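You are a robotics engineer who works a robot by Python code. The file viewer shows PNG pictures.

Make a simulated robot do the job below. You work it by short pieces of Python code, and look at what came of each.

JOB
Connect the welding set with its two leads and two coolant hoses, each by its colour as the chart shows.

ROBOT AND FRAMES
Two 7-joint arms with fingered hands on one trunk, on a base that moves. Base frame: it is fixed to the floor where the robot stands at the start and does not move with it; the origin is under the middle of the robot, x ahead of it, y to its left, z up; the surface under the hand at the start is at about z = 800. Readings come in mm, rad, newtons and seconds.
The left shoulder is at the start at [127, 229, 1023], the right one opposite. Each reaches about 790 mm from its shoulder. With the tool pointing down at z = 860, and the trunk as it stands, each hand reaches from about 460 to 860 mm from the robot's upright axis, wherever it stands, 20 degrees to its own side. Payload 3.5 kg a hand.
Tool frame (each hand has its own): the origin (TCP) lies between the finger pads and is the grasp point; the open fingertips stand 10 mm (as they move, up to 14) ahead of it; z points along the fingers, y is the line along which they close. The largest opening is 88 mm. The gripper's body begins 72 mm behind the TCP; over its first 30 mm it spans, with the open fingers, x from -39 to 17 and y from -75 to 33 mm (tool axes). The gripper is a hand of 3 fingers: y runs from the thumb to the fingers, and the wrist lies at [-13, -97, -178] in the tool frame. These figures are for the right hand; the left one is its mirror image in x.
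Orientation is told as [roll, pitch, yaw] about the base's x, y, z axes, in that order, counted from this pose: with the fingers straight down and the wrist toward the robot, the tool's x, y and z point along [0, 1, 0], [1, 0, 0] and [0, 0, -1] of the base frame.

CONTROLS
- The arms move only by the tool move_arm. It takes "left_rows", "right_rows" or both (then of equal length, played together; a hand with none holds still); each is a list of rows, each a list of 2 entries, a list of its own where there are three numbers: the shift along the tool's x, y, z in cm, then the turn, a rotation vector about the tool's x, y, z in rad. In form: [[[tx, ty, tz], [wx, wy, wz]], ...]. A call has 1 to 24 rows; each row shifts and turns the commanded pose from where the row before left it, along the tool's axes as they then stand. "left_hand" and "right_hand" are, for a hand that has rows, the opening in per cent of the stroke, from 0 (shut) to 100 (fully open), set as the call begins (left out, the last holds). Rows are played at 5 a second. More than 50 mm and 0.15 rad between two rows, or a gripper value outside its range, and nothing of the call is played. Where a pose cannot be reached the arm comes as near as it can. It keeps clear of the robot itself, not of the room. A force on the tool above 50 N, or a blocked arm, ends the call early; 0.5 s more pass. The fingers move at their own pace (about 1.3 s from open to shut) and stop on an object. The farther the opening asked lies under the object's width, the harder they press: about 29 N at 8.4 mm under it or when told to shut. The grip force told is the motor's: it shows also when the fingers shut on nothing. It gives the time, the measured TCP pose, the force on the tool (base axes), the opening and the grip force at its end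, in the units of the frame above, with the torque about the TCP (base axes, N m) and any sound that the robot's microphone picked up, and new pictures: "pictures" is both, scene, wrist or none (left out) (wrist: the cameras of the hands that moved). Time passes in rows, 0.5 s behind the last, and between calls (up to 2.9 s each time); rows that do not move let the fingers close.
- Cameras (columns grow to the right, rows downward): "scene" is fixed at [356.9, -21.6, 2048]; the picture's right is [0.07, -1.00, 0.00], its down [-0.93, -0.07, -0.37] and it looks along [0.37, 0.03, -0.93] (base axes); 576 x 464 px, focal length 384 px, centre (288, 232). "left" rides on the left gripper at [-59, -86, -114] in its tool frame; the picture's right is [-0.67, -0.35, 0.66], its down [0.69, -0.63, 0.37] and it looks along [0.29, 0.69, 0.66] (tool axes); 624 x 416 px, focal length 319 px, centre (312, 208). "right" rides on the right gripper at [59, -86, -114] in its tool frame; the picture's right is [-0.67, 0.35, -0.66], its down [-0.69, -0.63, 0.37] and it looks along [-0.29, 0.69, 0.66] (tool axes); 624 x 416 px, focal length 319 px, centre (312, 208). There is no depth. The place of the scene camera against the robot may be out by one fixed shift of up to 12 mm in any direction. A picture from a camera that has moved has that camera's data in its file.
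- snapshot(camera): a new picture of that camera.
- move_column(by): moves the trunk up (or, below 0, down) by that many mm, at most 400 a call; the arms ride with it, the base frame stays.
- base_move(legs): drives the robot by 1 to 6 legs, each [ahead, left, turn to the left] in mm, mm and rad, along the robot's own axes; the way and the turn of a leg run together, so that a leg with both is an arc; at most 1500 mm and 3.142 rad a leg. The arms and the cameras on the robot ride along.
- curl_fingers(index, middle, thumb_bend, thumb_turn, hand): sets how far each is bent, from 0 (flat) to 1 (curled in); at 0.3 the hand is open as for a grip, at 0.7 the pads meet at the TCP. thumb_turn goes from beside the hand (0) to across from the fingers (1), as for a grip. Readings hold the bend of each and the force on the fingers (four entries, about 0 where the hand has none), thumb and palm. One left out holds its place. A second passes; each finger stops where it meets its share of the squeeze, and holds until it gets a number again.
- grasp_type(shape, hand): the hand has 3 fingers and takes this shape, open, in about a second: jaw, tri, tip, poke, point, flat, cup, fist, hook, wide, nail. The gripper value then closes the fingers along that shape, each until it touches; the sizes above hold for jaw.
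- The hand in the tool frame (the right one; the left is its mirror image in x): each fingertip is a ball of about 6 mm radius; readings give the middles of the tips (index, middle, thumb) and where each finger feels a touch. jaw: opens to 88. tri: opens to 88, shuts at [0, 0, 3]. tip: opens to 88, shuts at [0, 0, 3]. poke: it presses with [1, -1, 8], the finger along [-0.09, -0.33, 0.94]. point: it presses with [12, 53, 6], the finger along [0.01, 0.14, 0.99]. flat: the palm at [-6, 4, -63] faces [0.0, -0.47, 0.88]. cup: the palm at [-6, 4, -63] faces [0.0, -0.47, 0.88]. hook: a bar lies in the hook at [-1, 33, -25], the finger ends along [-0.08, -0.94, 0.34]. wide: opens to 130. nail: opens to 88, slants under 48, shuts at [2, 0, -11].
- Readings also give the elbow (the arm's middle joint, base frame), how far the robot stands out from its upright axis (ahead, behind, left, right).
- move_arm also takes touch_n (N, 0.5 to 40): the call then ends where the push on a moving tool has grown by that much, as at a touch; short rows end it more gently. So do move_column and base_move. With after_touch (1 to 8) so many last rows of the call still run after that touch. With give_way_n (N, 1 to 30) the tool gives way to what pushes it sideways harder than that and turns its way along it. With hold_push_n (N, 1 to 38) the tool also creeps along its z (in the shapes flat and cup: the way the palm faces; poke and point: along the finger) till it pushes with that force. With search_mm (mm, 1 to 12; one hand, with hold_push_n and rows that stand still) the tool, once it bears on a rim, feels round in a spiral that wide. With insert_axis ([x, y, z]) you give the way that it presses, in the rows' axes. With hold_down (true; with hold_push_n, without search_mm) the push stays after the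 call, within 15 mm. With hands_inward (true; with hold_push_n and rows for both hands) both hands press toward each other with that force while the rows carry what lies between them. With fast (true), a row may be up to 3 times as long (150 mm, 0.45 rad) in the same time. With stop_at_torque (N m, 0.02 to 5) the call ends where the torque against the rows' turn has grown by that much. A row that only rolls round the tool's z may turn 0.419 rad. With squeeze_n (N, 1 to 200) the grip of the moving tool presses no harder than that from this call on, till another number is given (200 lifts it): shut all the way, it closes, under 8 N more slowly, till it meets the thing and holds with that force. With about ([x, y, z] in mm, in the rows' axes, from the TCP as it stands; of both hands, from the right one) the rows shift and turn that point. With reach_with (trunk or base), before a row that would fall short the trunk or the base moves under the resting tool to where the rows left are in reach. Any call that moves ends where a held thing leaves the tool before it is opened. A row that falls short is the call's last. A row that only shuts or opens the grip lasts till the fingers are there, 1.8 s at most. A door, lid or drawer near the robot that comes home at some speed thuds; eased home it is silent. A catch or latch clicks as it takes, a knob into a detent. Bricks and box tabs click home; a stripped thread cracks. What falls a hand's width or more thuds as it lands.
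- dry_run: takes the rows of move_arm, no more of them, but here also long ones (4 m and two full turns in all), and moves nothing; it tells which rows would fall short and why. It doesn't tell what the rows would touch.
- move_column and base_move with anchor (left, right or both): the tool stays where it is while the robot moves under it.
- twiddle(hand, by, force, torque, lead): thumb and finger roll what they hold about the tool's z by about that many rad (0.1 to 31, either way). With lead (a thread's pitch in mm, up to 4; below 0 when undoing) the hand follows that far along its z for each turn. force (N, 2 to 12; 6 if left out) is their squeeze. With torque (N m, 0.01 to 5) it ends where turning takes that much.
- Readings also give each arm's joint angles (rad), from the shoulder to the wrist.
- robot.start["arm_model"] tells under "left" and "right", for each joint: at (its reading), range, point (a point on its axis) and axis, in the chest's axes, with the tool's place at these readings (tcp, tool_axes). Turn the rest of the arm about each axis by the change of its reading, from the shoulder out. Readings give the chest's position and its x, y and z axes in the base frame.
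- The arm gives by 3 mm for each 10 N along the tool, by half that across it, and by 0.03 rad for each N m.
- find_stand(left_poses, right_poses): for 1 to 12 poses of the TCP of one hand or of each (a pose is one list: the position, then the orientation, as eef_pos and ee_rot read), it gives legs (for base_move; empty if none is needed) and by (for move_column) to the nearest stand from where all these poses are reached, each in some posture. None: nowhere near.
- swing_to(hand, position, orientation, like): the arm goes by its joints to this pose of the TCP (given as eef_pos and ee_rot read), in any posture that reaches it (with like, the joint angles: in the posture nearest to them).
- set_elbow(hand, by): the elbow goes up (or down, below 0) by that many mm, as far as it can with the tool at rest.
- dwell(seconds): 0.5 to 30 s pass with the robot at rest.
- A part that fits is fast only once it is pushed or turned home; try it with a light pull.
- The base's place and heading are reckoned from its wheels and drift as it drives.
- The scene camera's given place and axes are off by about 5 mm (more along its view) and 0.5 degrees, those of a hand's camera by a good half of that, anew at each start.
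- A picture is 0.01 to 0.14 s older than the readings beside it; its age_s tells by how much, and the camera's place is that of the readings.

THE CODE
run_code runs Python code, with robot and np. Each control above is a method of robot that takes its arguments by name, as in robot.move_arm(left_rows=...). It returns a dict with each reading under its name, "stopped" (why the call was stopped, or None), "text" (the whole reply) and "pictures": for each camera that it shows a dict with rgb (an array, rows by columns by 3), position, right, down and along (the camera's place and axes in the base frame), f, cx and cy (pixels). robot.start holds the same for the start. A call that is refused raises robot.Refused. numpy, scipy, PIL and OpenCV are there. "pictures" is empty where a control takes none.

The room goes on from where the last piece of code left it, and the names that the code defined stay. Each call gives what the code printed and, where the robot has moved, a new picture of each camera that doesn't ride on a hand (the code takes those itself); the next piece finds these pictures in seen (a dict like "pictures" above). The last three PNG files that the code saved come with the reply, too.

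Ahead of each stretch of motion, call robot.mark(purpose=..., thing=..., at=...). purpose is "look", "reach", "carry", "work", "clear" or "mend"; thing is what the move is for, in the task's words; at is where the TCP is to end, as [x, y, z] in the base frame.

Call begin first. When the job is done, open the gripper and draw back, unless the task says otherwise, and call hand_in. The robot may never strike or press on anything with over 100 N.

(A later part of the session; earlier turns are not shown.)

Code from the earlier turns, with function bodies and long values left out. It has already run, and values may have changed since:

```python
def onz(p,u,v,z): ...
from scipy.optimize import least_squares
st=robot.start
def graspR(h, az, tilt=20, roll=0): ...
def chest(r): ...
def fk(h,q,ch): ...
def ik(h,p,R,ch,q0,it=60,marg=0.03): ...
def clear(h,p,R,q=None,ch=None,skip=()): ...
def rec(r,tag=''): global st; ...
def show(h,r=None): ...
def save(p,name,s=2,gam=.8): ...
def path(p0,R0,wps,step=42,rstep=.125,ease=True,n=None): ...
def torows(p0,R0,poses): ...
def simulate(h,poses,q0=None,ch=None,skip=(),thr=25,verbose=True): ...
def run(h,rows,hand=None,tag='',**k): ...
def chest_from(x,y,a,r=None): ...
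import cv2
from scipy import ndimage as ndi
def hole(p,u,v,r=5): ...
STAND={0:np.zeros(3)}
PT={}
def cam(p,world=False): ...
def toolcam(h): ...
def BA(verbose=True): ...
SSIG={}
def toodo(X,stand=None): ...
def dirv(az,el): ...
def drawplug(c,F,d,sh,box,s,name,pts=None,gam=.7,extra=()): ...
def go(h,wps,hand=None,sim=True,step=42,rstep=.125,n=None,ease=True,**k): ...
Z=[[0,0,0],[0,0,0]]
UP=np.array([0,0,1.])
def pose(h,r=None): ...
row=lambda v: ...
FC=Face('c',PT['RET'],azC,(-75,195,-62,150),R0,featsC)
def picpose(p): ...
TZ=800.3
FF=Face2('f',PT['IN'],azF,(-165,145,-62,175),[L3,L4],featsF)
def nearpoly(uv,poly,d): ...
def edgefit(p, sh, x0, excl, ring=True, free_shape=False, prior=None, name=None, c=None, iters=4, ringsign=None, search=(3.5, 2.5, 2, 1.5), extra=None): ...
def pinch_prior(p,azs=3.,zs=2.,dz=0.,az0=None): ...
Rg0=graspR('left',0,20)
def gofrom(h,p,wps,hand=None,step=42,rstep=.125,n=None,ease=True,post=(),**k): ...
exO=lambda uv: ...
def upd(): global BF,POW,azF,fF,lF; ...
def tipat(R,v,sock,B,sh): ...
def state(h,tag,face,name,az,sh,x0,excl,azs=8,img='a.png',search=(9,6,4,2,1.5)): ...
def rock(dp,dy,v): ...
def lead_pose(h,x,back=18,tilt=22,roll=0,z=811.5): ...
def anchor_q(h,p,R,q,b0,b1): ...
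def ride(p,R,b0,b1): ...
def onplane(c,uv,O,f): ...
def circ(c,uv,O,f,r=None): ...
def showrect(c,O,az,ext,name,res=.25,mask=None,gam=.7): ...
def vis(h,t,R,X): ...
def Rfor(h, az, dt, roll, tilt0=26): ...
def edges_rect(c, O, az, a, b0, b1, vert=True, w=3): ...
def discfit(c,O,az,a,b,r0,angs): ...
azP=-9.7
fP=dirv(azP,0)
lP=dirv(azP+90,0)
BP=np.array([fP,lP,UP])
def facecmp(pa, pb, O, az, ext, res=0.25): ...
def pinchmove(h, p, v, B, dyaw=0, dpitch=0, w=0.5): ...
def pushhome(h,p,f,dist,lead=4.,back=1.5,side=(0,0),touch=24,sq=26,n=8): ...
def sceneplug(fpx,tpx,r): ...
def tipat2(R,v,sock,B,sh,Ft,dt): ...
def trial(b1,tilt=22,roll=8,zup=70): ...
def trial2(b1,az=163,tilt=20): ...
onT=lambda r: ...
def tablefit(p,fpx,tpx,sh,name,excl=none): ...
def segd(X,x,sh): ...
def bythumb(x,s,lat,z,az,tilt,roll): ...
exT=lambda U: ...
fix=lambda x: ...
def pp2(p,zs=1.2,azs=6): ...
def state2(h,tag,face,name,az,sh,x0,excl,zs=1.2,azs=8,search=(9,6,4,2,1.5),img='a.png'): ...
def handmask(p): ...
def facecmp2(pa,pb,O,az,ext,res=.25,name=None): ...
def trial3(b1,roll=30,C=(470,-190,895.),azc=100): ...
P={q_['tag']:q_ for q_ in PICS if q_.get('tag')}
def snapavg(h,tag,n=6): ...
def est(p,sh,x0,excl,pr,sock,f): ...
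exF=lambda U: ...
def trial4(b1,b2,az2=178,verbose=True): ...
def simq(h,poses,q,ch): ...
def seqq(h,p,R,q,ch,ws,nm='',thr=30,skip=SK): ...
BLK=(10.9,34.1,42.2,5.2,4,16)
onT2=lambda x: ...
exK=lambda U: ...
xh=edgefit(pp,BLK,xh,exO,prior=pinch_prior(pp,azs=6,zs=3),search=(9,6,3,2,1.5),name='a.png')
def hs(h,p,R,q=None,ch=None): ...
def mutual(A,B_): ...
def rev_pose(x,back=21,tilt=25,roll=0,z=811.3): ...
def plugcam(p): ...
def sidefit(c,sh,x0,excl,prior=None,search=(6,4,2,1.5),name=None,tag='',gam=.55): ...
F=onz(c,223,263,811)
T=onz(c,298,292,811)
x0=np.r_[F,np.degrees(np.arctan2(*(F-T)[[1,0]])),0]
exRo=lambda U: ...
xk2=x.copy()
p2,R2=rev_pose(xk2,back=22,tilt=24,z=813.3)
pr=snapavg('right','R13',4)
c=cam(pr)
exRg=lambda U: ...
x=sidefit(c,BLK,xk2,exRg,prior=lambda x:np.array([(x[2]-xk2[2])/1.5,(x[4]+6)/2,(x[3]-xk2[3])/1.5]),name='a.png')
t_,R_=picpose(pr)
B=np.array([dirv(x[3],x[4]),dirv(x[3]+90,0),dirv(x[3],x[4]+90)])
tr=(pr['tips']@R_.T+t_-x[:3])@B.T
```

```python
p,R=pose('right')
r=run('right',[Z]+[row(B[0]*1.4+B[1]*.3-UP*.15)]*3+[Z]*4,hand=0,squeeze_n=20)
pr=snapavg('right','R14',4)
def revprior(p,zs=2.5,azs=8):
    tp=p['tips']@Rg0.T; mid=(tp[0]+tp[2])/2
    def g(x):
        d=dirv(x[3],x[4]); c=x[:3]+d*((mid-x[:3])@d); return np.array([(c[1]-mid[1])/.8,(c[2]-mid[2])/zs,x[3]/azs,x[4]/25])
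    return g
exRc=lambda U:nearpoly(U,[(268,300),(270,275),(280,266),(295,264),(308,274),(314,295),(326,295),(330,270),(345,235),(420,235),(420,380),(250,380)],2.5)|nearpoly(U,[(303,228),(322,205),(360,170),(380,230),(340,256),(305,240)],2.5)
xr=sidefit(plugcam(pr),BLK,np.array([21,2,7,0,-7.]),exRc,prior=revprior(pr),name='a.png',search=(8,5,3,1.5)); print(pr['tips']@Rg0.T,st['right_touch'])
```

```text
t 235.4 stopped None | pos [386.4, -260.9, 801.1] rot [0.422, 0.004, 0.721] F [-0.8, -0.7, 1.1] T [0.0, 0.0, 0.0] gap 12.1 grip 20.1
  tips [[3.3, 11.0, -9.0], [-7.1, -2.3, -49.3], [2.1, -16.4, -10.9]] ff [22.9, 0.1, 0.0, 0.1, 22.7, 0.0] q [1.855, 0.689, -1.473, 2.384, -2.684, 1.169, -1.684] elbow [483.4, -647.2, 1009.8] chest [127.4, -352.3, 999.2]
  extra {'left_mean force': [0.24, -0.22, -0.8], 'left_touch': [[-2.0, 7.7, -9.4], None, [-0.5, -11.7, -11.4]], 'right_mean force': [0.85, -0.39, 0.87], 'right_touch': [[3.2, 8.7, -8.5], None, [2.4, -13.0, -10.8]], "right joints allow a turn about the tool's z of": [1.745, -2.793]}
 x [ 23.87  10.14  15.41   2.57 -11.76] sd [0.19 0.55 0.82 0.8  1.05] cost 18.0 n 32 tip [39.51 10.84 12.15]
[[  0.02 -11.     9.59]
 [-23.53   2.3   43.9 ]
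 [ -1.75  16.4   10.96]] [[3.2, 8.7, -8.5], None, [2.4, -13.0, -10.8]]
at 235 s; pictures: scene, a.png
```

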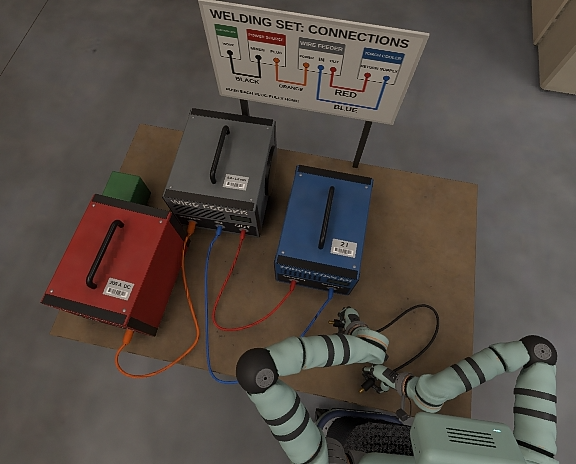

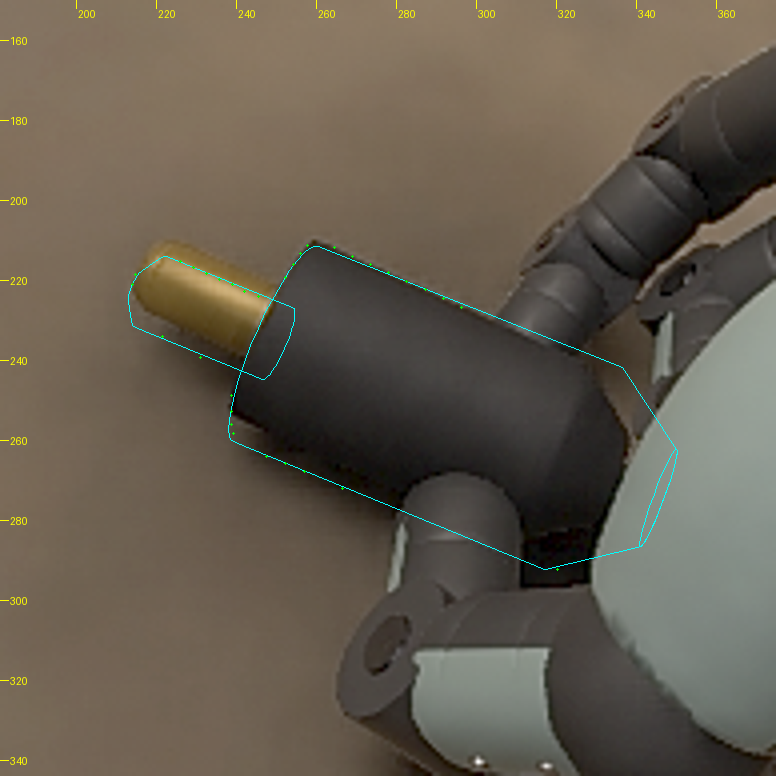

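```python
xr=sidefit(plugcam(pr),BLK,np.array([24,2.5,8,-2,-7.]),exRc,prior=revprior(pr),name='a.png',search=(4,3,2,1.5))
b0=np.array(st['robot x, y, heading'])*[1,1,180/np.pi]; ch=chest(st); ql=np.array(st['left_joint angles']); qr=np.array(st['right_joint angles']); pL,RL=pose('left'); pR,RR=pose('right')
def both(pl,pr_,ql,qr,ch,nm=''):
    worst=(999,); el=er=0
    for (a,A),(b,B_) in zip(pl,pr_):
        ql,e1=ik('left',a,A,ch,ql); qr,e2=ik('right',b,B_,ch,qr); el=max(el,e1); er=max(er,e2); worst=min(worst,mutual(hs('left',a,A,ql,ch),hs('right',b,B_,qr,ch)))
    print(nm,'err',round(el),round(er),'mutual',worst,'\n  ql',ql,fk('left',ql,ch)[2][3].round(),'qr',qr,fk('right',qr,ch)[2][3].round()); return ql,qr
CL=(np.array([525,-40,1020.]),graspR('left',35,24,22)); CR=(np.array([490,-360,1120.]),graspR('left',95,24,8))
pl=path(pL,RL,[(pL+[0,55,50],graspR('left',68,24,12)),CL],n=13); pr_=path(pR,RR,[(pR+[15,-25,70],graspR('left',126,24,0)),CR],n=13)
qlc,qrc=both(pl,pr_,ql,qr,ch,'lift'); simulate('left',pl,ql,ch); simulate('right',pr_,qr,ch)
Ft,dt=Rg0.T@xh[:3],Rg0.T@dirv(*xh[3:]); MIN=PT['PLUS']+lP*125
for b3 in [(-40,230,0),(-60,300,0),(-80,260,8),(-30,180,0)]:
    c3=chest_from(*b3); a=ride(*CR,b0,b3); l=ride(*CL,b0,b3); print(b3,'R at',a[0].round(),'L at',l[0].round(),min(v[0] for v in clear('right',*a,qrc,c3).values()),min(v[0] for v in clear('left',*l,qlc,c3).values()))
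    Rm=graspR('left',azP-3,23,28); pm=tipat(Rm,(-20,0,0),MIN,BP,BLK)
    seqq('left',*l,qlc,c3,[(tipat(Rm,(-45,-27,4),MIN,BP,BLK),Rm),(pm+fP*38,Rm)],'  L MINUS',thr=20)
```

```text
x [25.8   2.93  7.1   3.08 -7.3 ] sd [0.16 0.48 0.67 0.8  1.17] cost 10.2 n 38 tip [41.65  3.78  5.06]
lift err 0 0 mutual (84, 'cam', 'palm') 
  ql [ 2.6   1.75 -1.71  2.09  2.38 -1.76  0.24] [ 265.  144. 1134.] qr [ 2.47  1.11 -1.17  1.91 -1.78  1.69 -2.09] [ 388. -718. 1192.]
sim n 13 err 0.0 dq 0.16 q [ 2.6   1.75 -1.71  2.09  2.38 -1.76  0.24] elbow [ 265.  144. 1134.] {}
sim n 13 err 0.0 dq 0.12 q [ 2.47  1.11 -1.17  1.91 -1.78  1.69 -2.09] elbow [ 388. -718. 1192.] {}
(-40, 230, 0) R at [ 401.  218. 1120.] L at [ 437.  538. 1020.] 205 18
  L MINUS sim n 10 err 0.0 dq 0.21 q [ 2.21  1.79 -1.96  2.01  2.19 -1.14 -1.16] elbow [ 179.  736. 1096.] {'wrist': (16, 'red')}
(-60, 300, 0) R at [ 381.  288. 1120.] L at [ 417.  608. 1020.] 153 48
  L MINUS sim n 10 err 0.0 dq 0.15 q [ 2.14  1.61 -1.83  2.02  2.1  -1.1  -0.93] elbow [ 211.  784. 1101.] {'wrist': (16, 'red')}
(-80, 260, 8) R at [ 358.  309. 1120.] L at [ 349.  631. 1020.] 146 113
  L MINUS sim n 11 err 0.0 dq 0.19 q [ 2.08  1.38 -1.76  1.77  2.22 -1.13 -1.12] elbow [ 185.  747. 1096.] {'wrist': (16, 'red')}
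(-30, 180, 0) R at [ 411.  168. 1120.] L at [ 447.  488. 1020.] 249 5
  L MINUS sim n 10 err 0.0 dq 0.24 q [ 2.29  1.9  -2.06  1.94  2.26 -1.19 -1.33] elbow [ 160.  695. 1089.] {'wrist': (16, 'red')}
at 235 s; pictures: a.png
```

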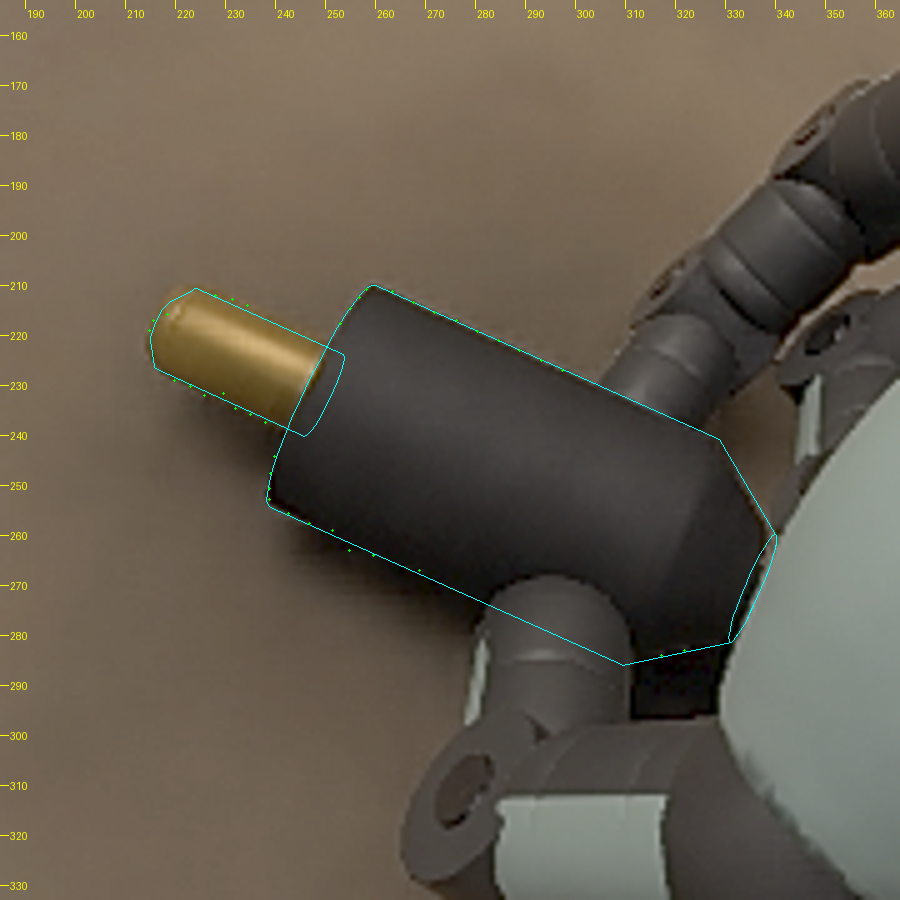

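```python
CL=(np.array([520,-50,1020.]),graspR('left',30,24,22)); CR=(np.array([490,-340,1110.]),graspR('left',60,24,8))
pl=path(pL,RL,[(pL+[0,55,50],graspR('left',68,24,12)),CL],n=14); pr_=path(pR,RR,[(pR+[15,-25,70],graspR('left',124,24,0)),CR],n=14)
qlc,qrc=both(pl,pr_,ql,qr,ch,'lift')
rl,rr=torows(pL,RL,pl),torows(pR,RR,pr_); print(max(np.linalg.norm(r_[1]) for r_ in rl+rr),max(np.linalg.norm(r_[0]) for r_ in rl+rr))
d=robot.dry_run(left_rows=rl,right_rows=rr)['text']; print(d[:60])
robot.mark(purpose='carry',thing='black lead to power source MINUS',at=[470,592,845])
if d.startswith('every'):
    r=rec(robot.move_arm(left_rows=rl,right_rows=rr)); show('left'); show('right')
    pp=snapavg('left','L94',3); pr=snapavg('right','R15',3); save(pp,'b.png'); save(pr,'c.png')
```

```text
lift err 0 0 mutual (82, 'cam', 'palm') 
  ql [ 2.6   1.75 -1.69  2.11  2.4  -1.74  0.17] [ 264.  144. 1134.] qr [ 2.65  0.92 -1.3   1.9  -2.04  2.03 -1.55] [ 383. -659. 1230.]
0.10888147779628161 3.658400399203668
right hand would fall short: row 9, 10, 11, 12, 13, 14 (row
at 235 s; pictures: scene
```

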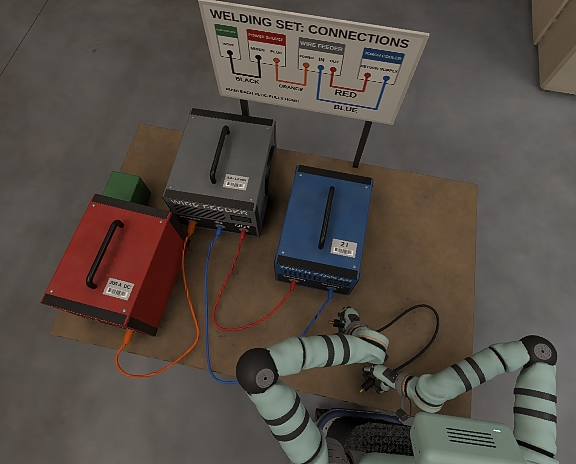

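```python
print(d)
for CRp,az in (([490,-400,1110.],60),([490,-400,1110.],80),([520,-420,1080.],60)):
    CR=(np.array(CRp),graspR('left',az,24,8)); pr_=path(pR,RR,[(pR+[15,-35,70],graspR('left',124,24,0)),CR],n=14); rr=torows(pR,RR,pr_)
    print(CRp,az,robot.dry_run(left_rows=rl,right_rows=rr)['text'][:330])
```

```text
right hand would fall short: row 9, 10, 11, 12, 13, 14 (row 9: the arm would meet the robot's body; short by 13.0 mm and 0.07 rad; another posture of the arm reaches the last pose; with reach_with the robot looks for a place from which the rows are in reach)
left fingertips at the last pose, as now bent (base frame): [[520.0, -65.0, 1024.0], [515.0, -71.0, 1065.0], [508.0, -43.0, 1035.0]]
right fingertips at the last pose, as now bent (base frame): [[499.0, -347.0, 1119.0], [479.0, -365.0, 1153.0], [475.0, -335.0, 1124.0]]
[490, -400, 1110.0] 60 right hand would fall short: row 10, 11, 12, 13, 14 (row 10: the arm would meet the robot's body; short by 21.0 mm and 0.105 rad; another posture of the arm reaches the last pose; with reach_with the robot looks for a place from which the rows are in reach)
left fingertips at the last pose, as now bent (base frame): [[520.0, -65
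[490, -400, 1110.0] 80 every row is in reach
left fingertips at the last pose, as now bent (base frame): [[520.0, -65.0, 1024.0], [515.0, -71.0, 1065.0], [508.0, -43.0, 1035.0]]
right fingertips at the last pose, as now bent (base frame): [[501.0, -403.0, 1119.0], [488.0, -427.0, 1153.0], [473.0, -400.0, 1124.0]]
[520, -420, 1080.0] 60 every row is in reach
left fingertips at the last pose, as now bent (base frame): [[520.0, -65.0, 1024.0], [515.0, -71.0, 1065.0], [508.0, -43.0, 1035.0]]
right fingertips at the last pose, as now bent (base frame): [[529.0, -428.0, 1089.0], [509.0, -445.0, 1123.0], [505.0, -415.0, 1094.0]]
at 235 s; pictures: scene
```

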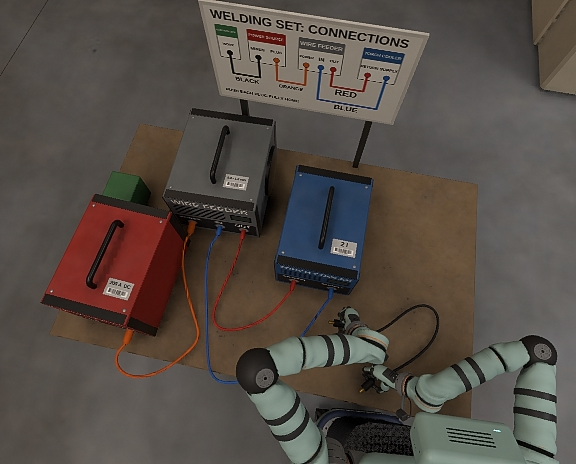

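```python
CR=(np.array([535,-375,1065.]),graspR('left',62,24,8)); pr_=path(pR,RR,[(pR+[18,-30,65],graspR('left',124,24,0)),CR],n=14); rr=torows(pR,RR,pr_)
qlc,qrc=both(pl,pr_,ql,qr,ch,'lift'); d=robot.dry_run(left_rows=rl,right_rows=rr)['text']; print(d[:200])
if d.startswith('every'):
    r=rec(robot.move_arm(left_rows=rl,right_rows=rr)); show('left'); show('right')
    pp=snapavg('left','L94',3); pr=snapavg('right','R15',3); save(pp,'b.png'); save(pr,'c.png')
```

```text
lift err 0 0 mutual (84, 'cam', 'palm') 
  ql [ 2.6   1.75 -1.69  2.11  2.4  -1.74  0.17] [ 264.  144. 1134.] qr [ 2.48  1.04 -1.32  1.99 -2.11  1.9  -1.58] [ 400. -697. 1193.]
every row is in reach
left fingertips at the last pose, as now bent (base frame): [[520.0, -65.0, 1024.0], [515.0, -71.0, 1065.0], [508.0, -43.0, 1035.0]]
right fingertips at the last pose, as now ben
t 239.2 stopped None | pos [520.7, -51.1, 1020.7] rot [0.419, 0.387, -1.048] F [-0.8, -0.2, -0.3] T [-0.01, -0.02, 0.01] gap 11.1 grip 20.2
  tips [[-2.9, 8.9, -11.1], [7.5, -2.0, -49.5], [-2.0, -15.1, -10.9]] ff [17.8, 1.5, 0.0, 0.1, 18.0, 0.0] q [2.567, 1.756, -1.644, 2.117, 2.41, -1.763, 0.185] elbow [262.1, 144.5, 1135.4] chest [127.0, -351.9, 999.2]
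  extra {'left_touch': [[-3.2, 7.6, -12.7], [6.9, 0.8, -26.2], [-0.9, -11.6, -12.9]], 'right_touch': [[1.7, 7.2, -9.5], None, [3.9, -12.6, -11.3]], "left joints allow a turn about the tool's z of": [0.698, -1.92], "right joints allow a turn about the tool's z of": [4.538, -1.571]}
t 239.2 stopped None | pos [535.8, -376.6, 1067.8] rot [0.422, 0.137, -0.488] F [-0.4, 0.5, -0.3] T [0.04, -0.04, -0.04] gap 11.8 grip 19.7
  tips [[2.4, 10.5, -8.7], [-7.1, -2.3, -49.3], [4.1, -17.1, -11.2]] ff [20.9, 0.0, 0.1, 0.0, 20.9, 0.2] q [2.487, 1.042, -1.304, 1.988, -2.107, 1.915, -1.583] elbow [393.1, -700.1, 1194.5] chest [127.0, -351.9, 999.2]
  extra {'left_touch': [[-3.2, 7.6, -12.7], [6.9, 0.8, -26.2], [-0.9, -11.6, -12.9]], 'right_touch': [[1.7, 7.2, -9.5], None, [3.9, -12.6, -11.3]], "left joints allow a turn about the tool's z of": [0.698, -1.92], "right joints allow a turn about the tool's z of": [4.538, -1.571]}
at 240 s; pictures: scene, b.png, c.png
```

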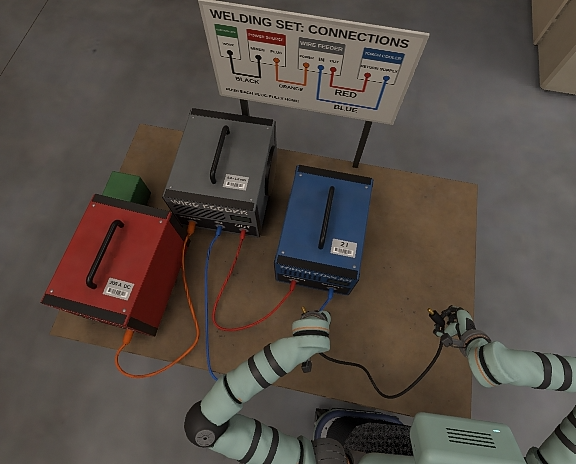

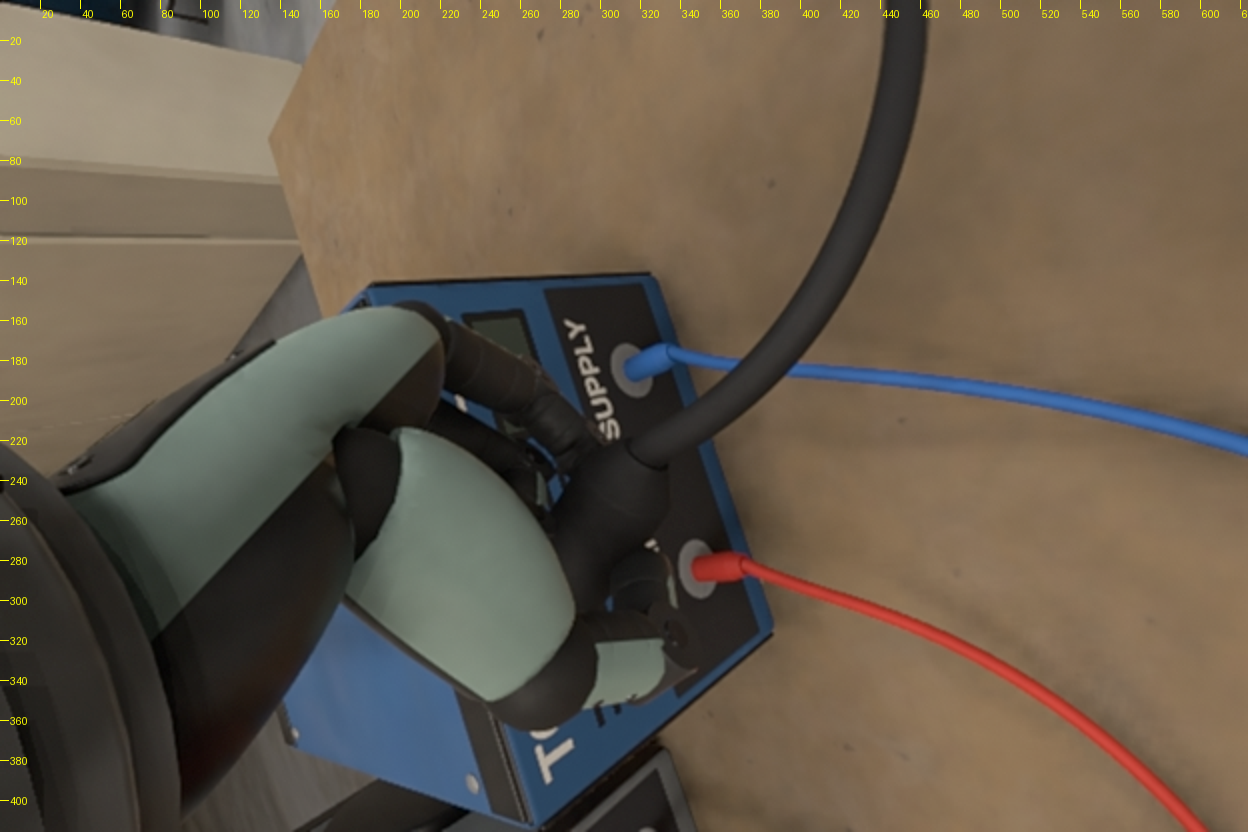

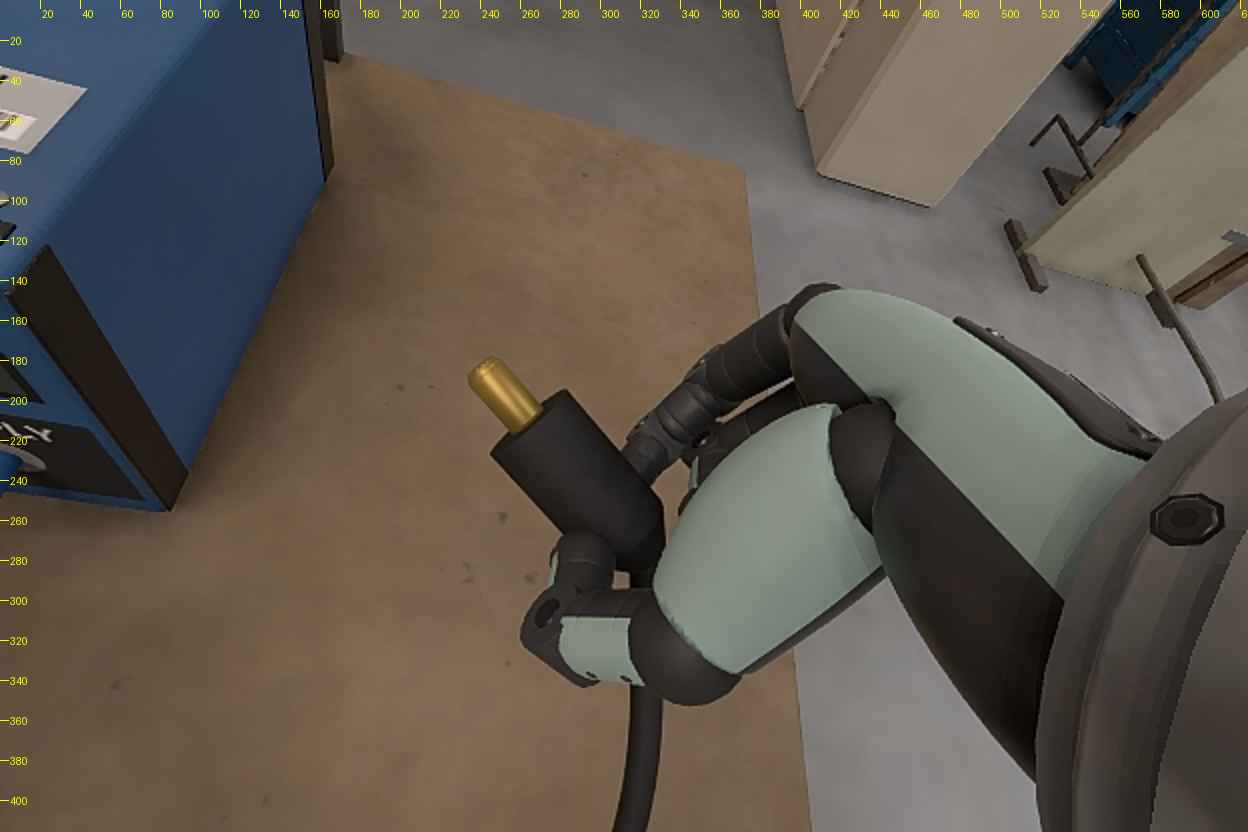

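```python
exO2=lambda uv:nearpoly(uv,[(250,235),(277,277),(287,303),(304,306),(304,285),(310,275),(322,272),(335,280),(360,340),(250,360)],2.2)
xh2=edgefit(pp,BLK,np.array([14,3,15,3,0.]),exO2,prior=pinch_prior(pp,azs=8,zs=6),search=(7,5,3,2,1.5),name='a.png')
xr=sidefit(plugcam(pr),BLK,np.array([23,0,21,-5,25.]),exRc,prior=revprior(pr),name='b.png',search=(12,8,4,2,1.5))
for h in('left','right'): print(h,np.array(st[h+'_fingertips'])@Rg0.T,[None if t is None else Rg0@t for t in st[h+'_touch']])
```

```text
L94 x [11.98  4.23 19.43 -0.33  5.15] sd [0.66 1.26 1.05 1.21 1.08] cost 6.4 n 29 tip [27.91  4.14 20.86]
 x [24.   -1.04 20.07 -1.92 24.87] sd [0.29 0.71 0.8  1.51 1.56] cost 14.0 n 43 tip [38.51 -1.53 26.8 ]
left [[-6.52 -8.9   9.44]
 [-9.88  2.   49.08]
 [-5.61 15.1   9.56]] [array([-7.35, -7.6 , 10.84]), array([-2.48, -0.8 , 26.98]), array([-5.26, 11.6 , 11.81])]
right [[ -0.72 -10.5    9.  ]
 [-23.53   2.3   43.9 ]
 [  0.02  17.1   11.93]] [array([-1.65, -7.2 ,  9.51]), None, array([-0.2 , 12.6 , 11.95])]
at 240 s; pictures: a.png, b.png
```

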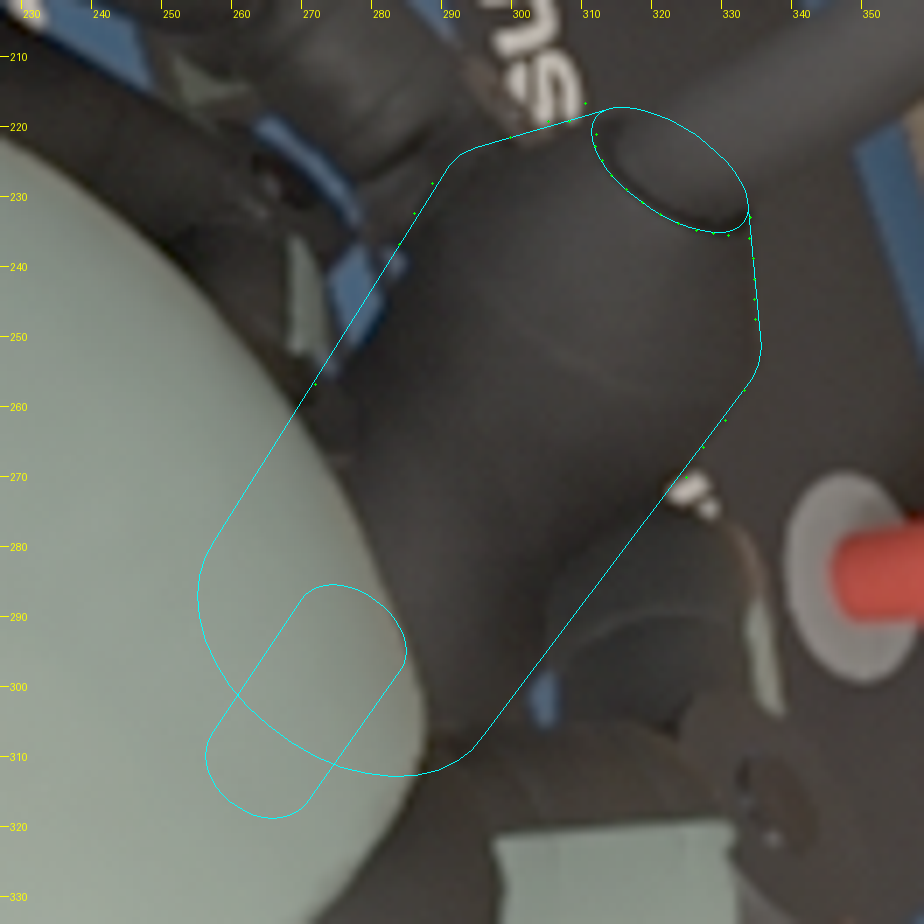

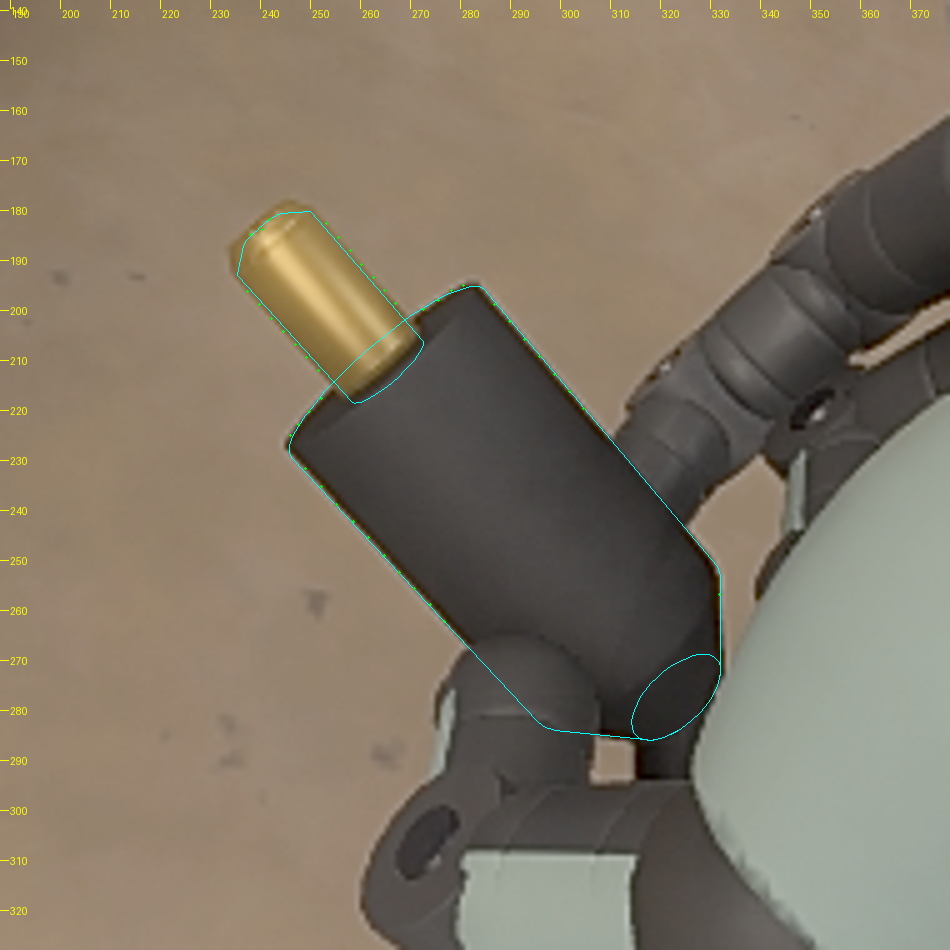

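```python
r=rec(robot.base_move(legs=[[-100,628,0.06]])); show('left'); show('right'); print(st['robot x, y, heading']); CUR=9; STAND[9]=STAND[8].copy(); SSIG[9]=[8,8,12]
pp=snapavg('left','L95',4); pr=snapavg('right','R16',3); save(pp,'b.png'); save(pr,'c.png')
xh=edgefit(pp,BLK,np.array([13.5,3,16.5,2,2.]),exO2,prior=pinch_prior(pp,azs=8,zs=2,dz=6.5),search=(6,4,3,2,1.5),name='a.png')
```

```text
t 246.8 stopped None | pos [387.9, 618.6, 1019.8] rot [0.42, 0.387, -1.0] F [0.1, -0.2, -0.4] T [0.06, -0.06, 0.07] gap 4.4 grip 20.6
  tips [[-3.1, 5.1, -10.1], [6.3, -2.4, -52.5], [-2.3, -13.7, -11.3]] ff [13.4, 18.8, 0.1, 0.0, 18.4, 0.0] q [2.567, 1.754, -1.642, 2.115, 2.41, -1.763, 0.185] elbow [121.3, 799.0, 1132.0] chest [10.5, 300.7, 999.6]
  extra {'left_touch': [[-2.9, 3.5, -12.5], [5.5, -0.7, -30.5], [-2.1, -12.3, -12.9]], 'right_touch': [[2.6, 7.9, -9.3], None, [0.6, -13.0, -11.0]]}
t 246.8 stopped None | pos [418.9, 294.6, 1068.3] rot [0.423, 0.137, -0.439] F [-1.4, -0.2, -0.8] T [0.05, -0.01, -0.05] gap 11.8 grip 20.0
  tips [[2.4, 10.5, -8.7], [-7.1, -2.3, -49.3], [1.0, -17.0, -11.2]] ff [24.6, 0.1, 0.1, 0.0, 23.8, 0.1] q [2.487, 1.04, -1.304, 1.988, -2.107, 1.915, -1.583] elbow [296.1, -34.9, 1194.0] chest [10.5, 300.7, 999.6]
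  extra {'left_touch': [[-2.9, 3.5, -12.5], [5.5, -0.7, -30.5], [-2.1, -12.3, -12.9]], 'right_touch': [[2.6, 7.9, -9.3], None, [0.6, -13.0, -11.0]]}
[-65.3, 294.5, 0.048]
L95 x [12.49  7.85 19.88 10.07  3.88] sd [0.43 0.85 0.73 1.15 0.96] cost 4.3 n 33 tip [28.21 10.64 20.96]
at 247 s; pictures: scene, b.png, c.png, a.png
```

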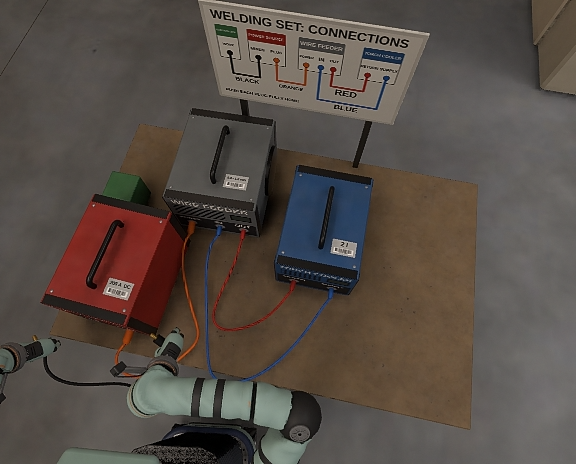

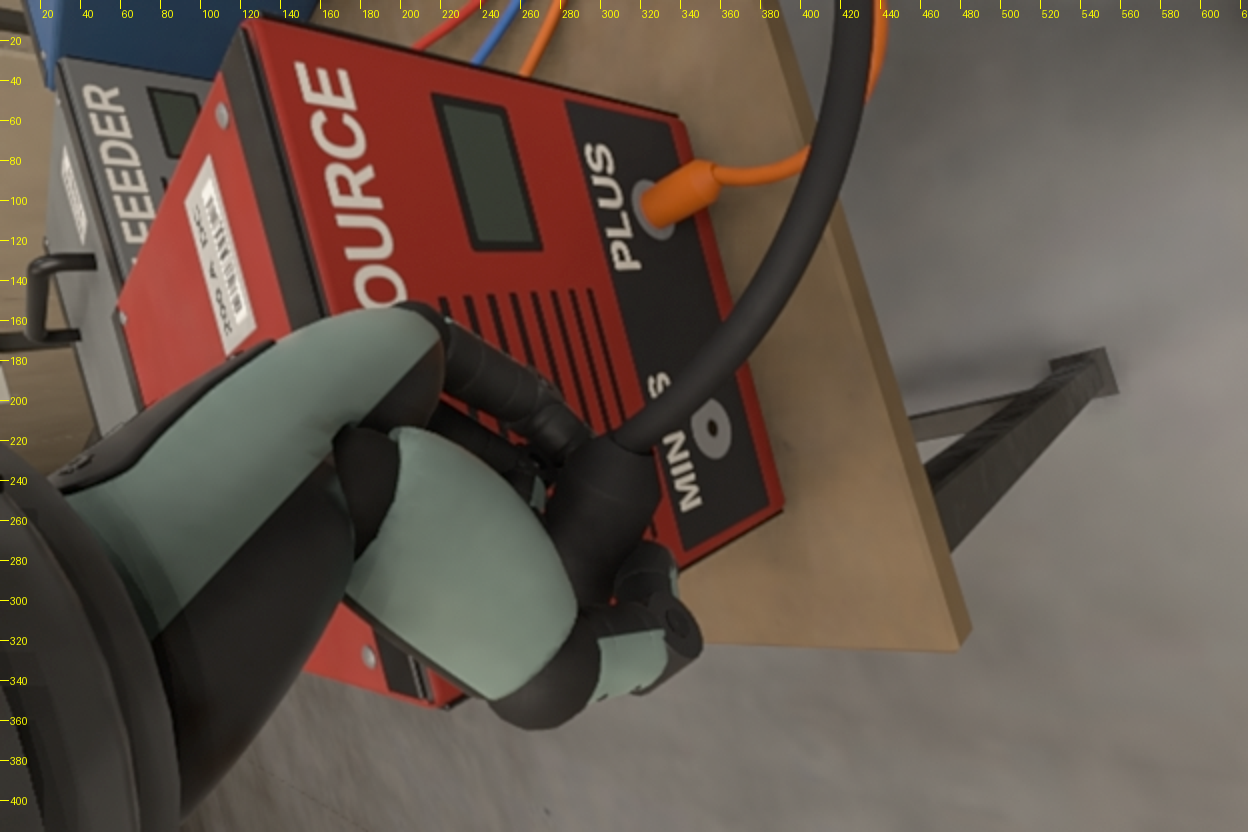

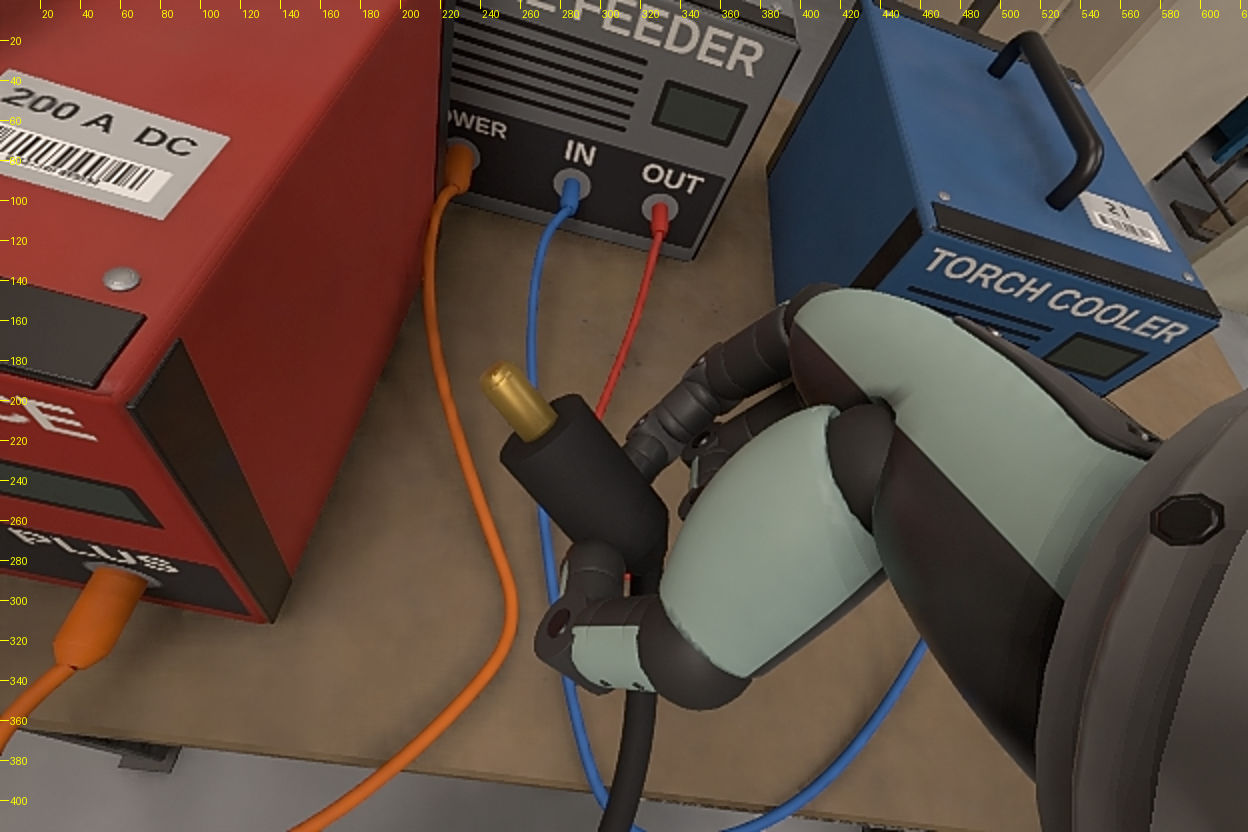

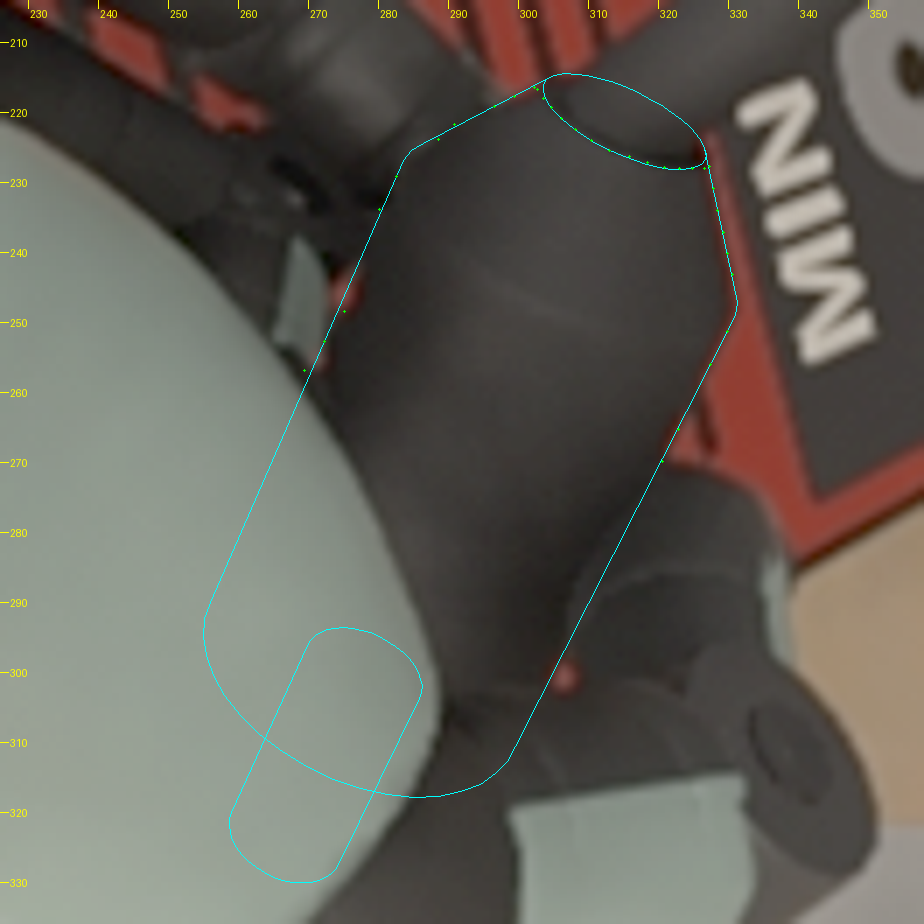

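```python
_hm2=handmask
def handmask(p):
    if p['h']=='right' and p['tips'][2][2]<-6:
        m=np.ones((416,624),np.uint8); cv2.fillPoly(m,[np.array([(624,190),(580,215),(530,175),(470,150),(410,135),(385,150),(340,180),(305,215),(285,190),(245,170),(205,205),(235,260),(265,285),(255,330),(290,355),(300,416),(345,416),(345,360),(380,345),(440,295),(515,400),(520,416),(624,416)],np.int32)],0); return m
    return _hm2(p)
print(FF.add(pr,sr=24),FC.add(pr,sr=24),FF.add(pp,sr=24)); BA(); 
c=cam(pp); u,v=hole(pp,356.3,214,4.5); M0=onz(c,u,v,854.2); print(u,v,M0,toodo(MIN),toodo(PT['PLUS']))
azM=azP-np.degrees(STAND[9][2]/1000); print(azM)
showrect(cam(pp,True),PT['PLUS'],azP,(-200,70,-60,100),'a.png',.25)
for tg in ('L59','L60'):
    print(tg,facecmp2(P[tg],pp,PT['PLUS'],azP,(-40,40,18,50)))
```

```text
14 10 4
cost 149.1 rms 0.42 CAL {'left': array([-2.43, -1.33, -1.02,  0.31, -0.19, -1.23]), 'right': array([-1.81, -0.41, -0.78, -1.78,  4.78, -2.75]), 'scene': array([  2.4 ,   2.19, -15.76,  -1.6 ,   0.36,  -4.48])} STAND {0: array([0., 0., 0.]), 1: array([ 0.11,  0.2 , -0.68]), 2: array([-1.14,  0.5 , -1.86]), 3: array([-2.22,  0.26,  0.56]), 4: array([-1.57, -0.34, -2.17]), 5: array([ 0.12,  1.84, -2.73]), 6: array([-1.32,  1.97, -8.81]), 7: array([-1.41,  2.17, -9.07]), 8: array([  0.45,   2.06, -10.48]), 9: array([  8.63,  -0.5 , -20.34])}
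big [('R16', 'f_29', array([-9.9, -2.6])), ('R16', 'c_10', array([-5.8,  4.4]))]
356.31975967957277 214.092197003412 [482.52 592.49 854.2 ] [481.44 596.43 854.2 ] [462.89 472.81 854.2 ]
-8.534497493981684
L59 (array([-2.96,  0.34]), 9992, np.float64(10.1))
L60 (array([-1.86, -1.04]), 14049, np.float64(8.4))
at 247 s; pictures: a.png
```

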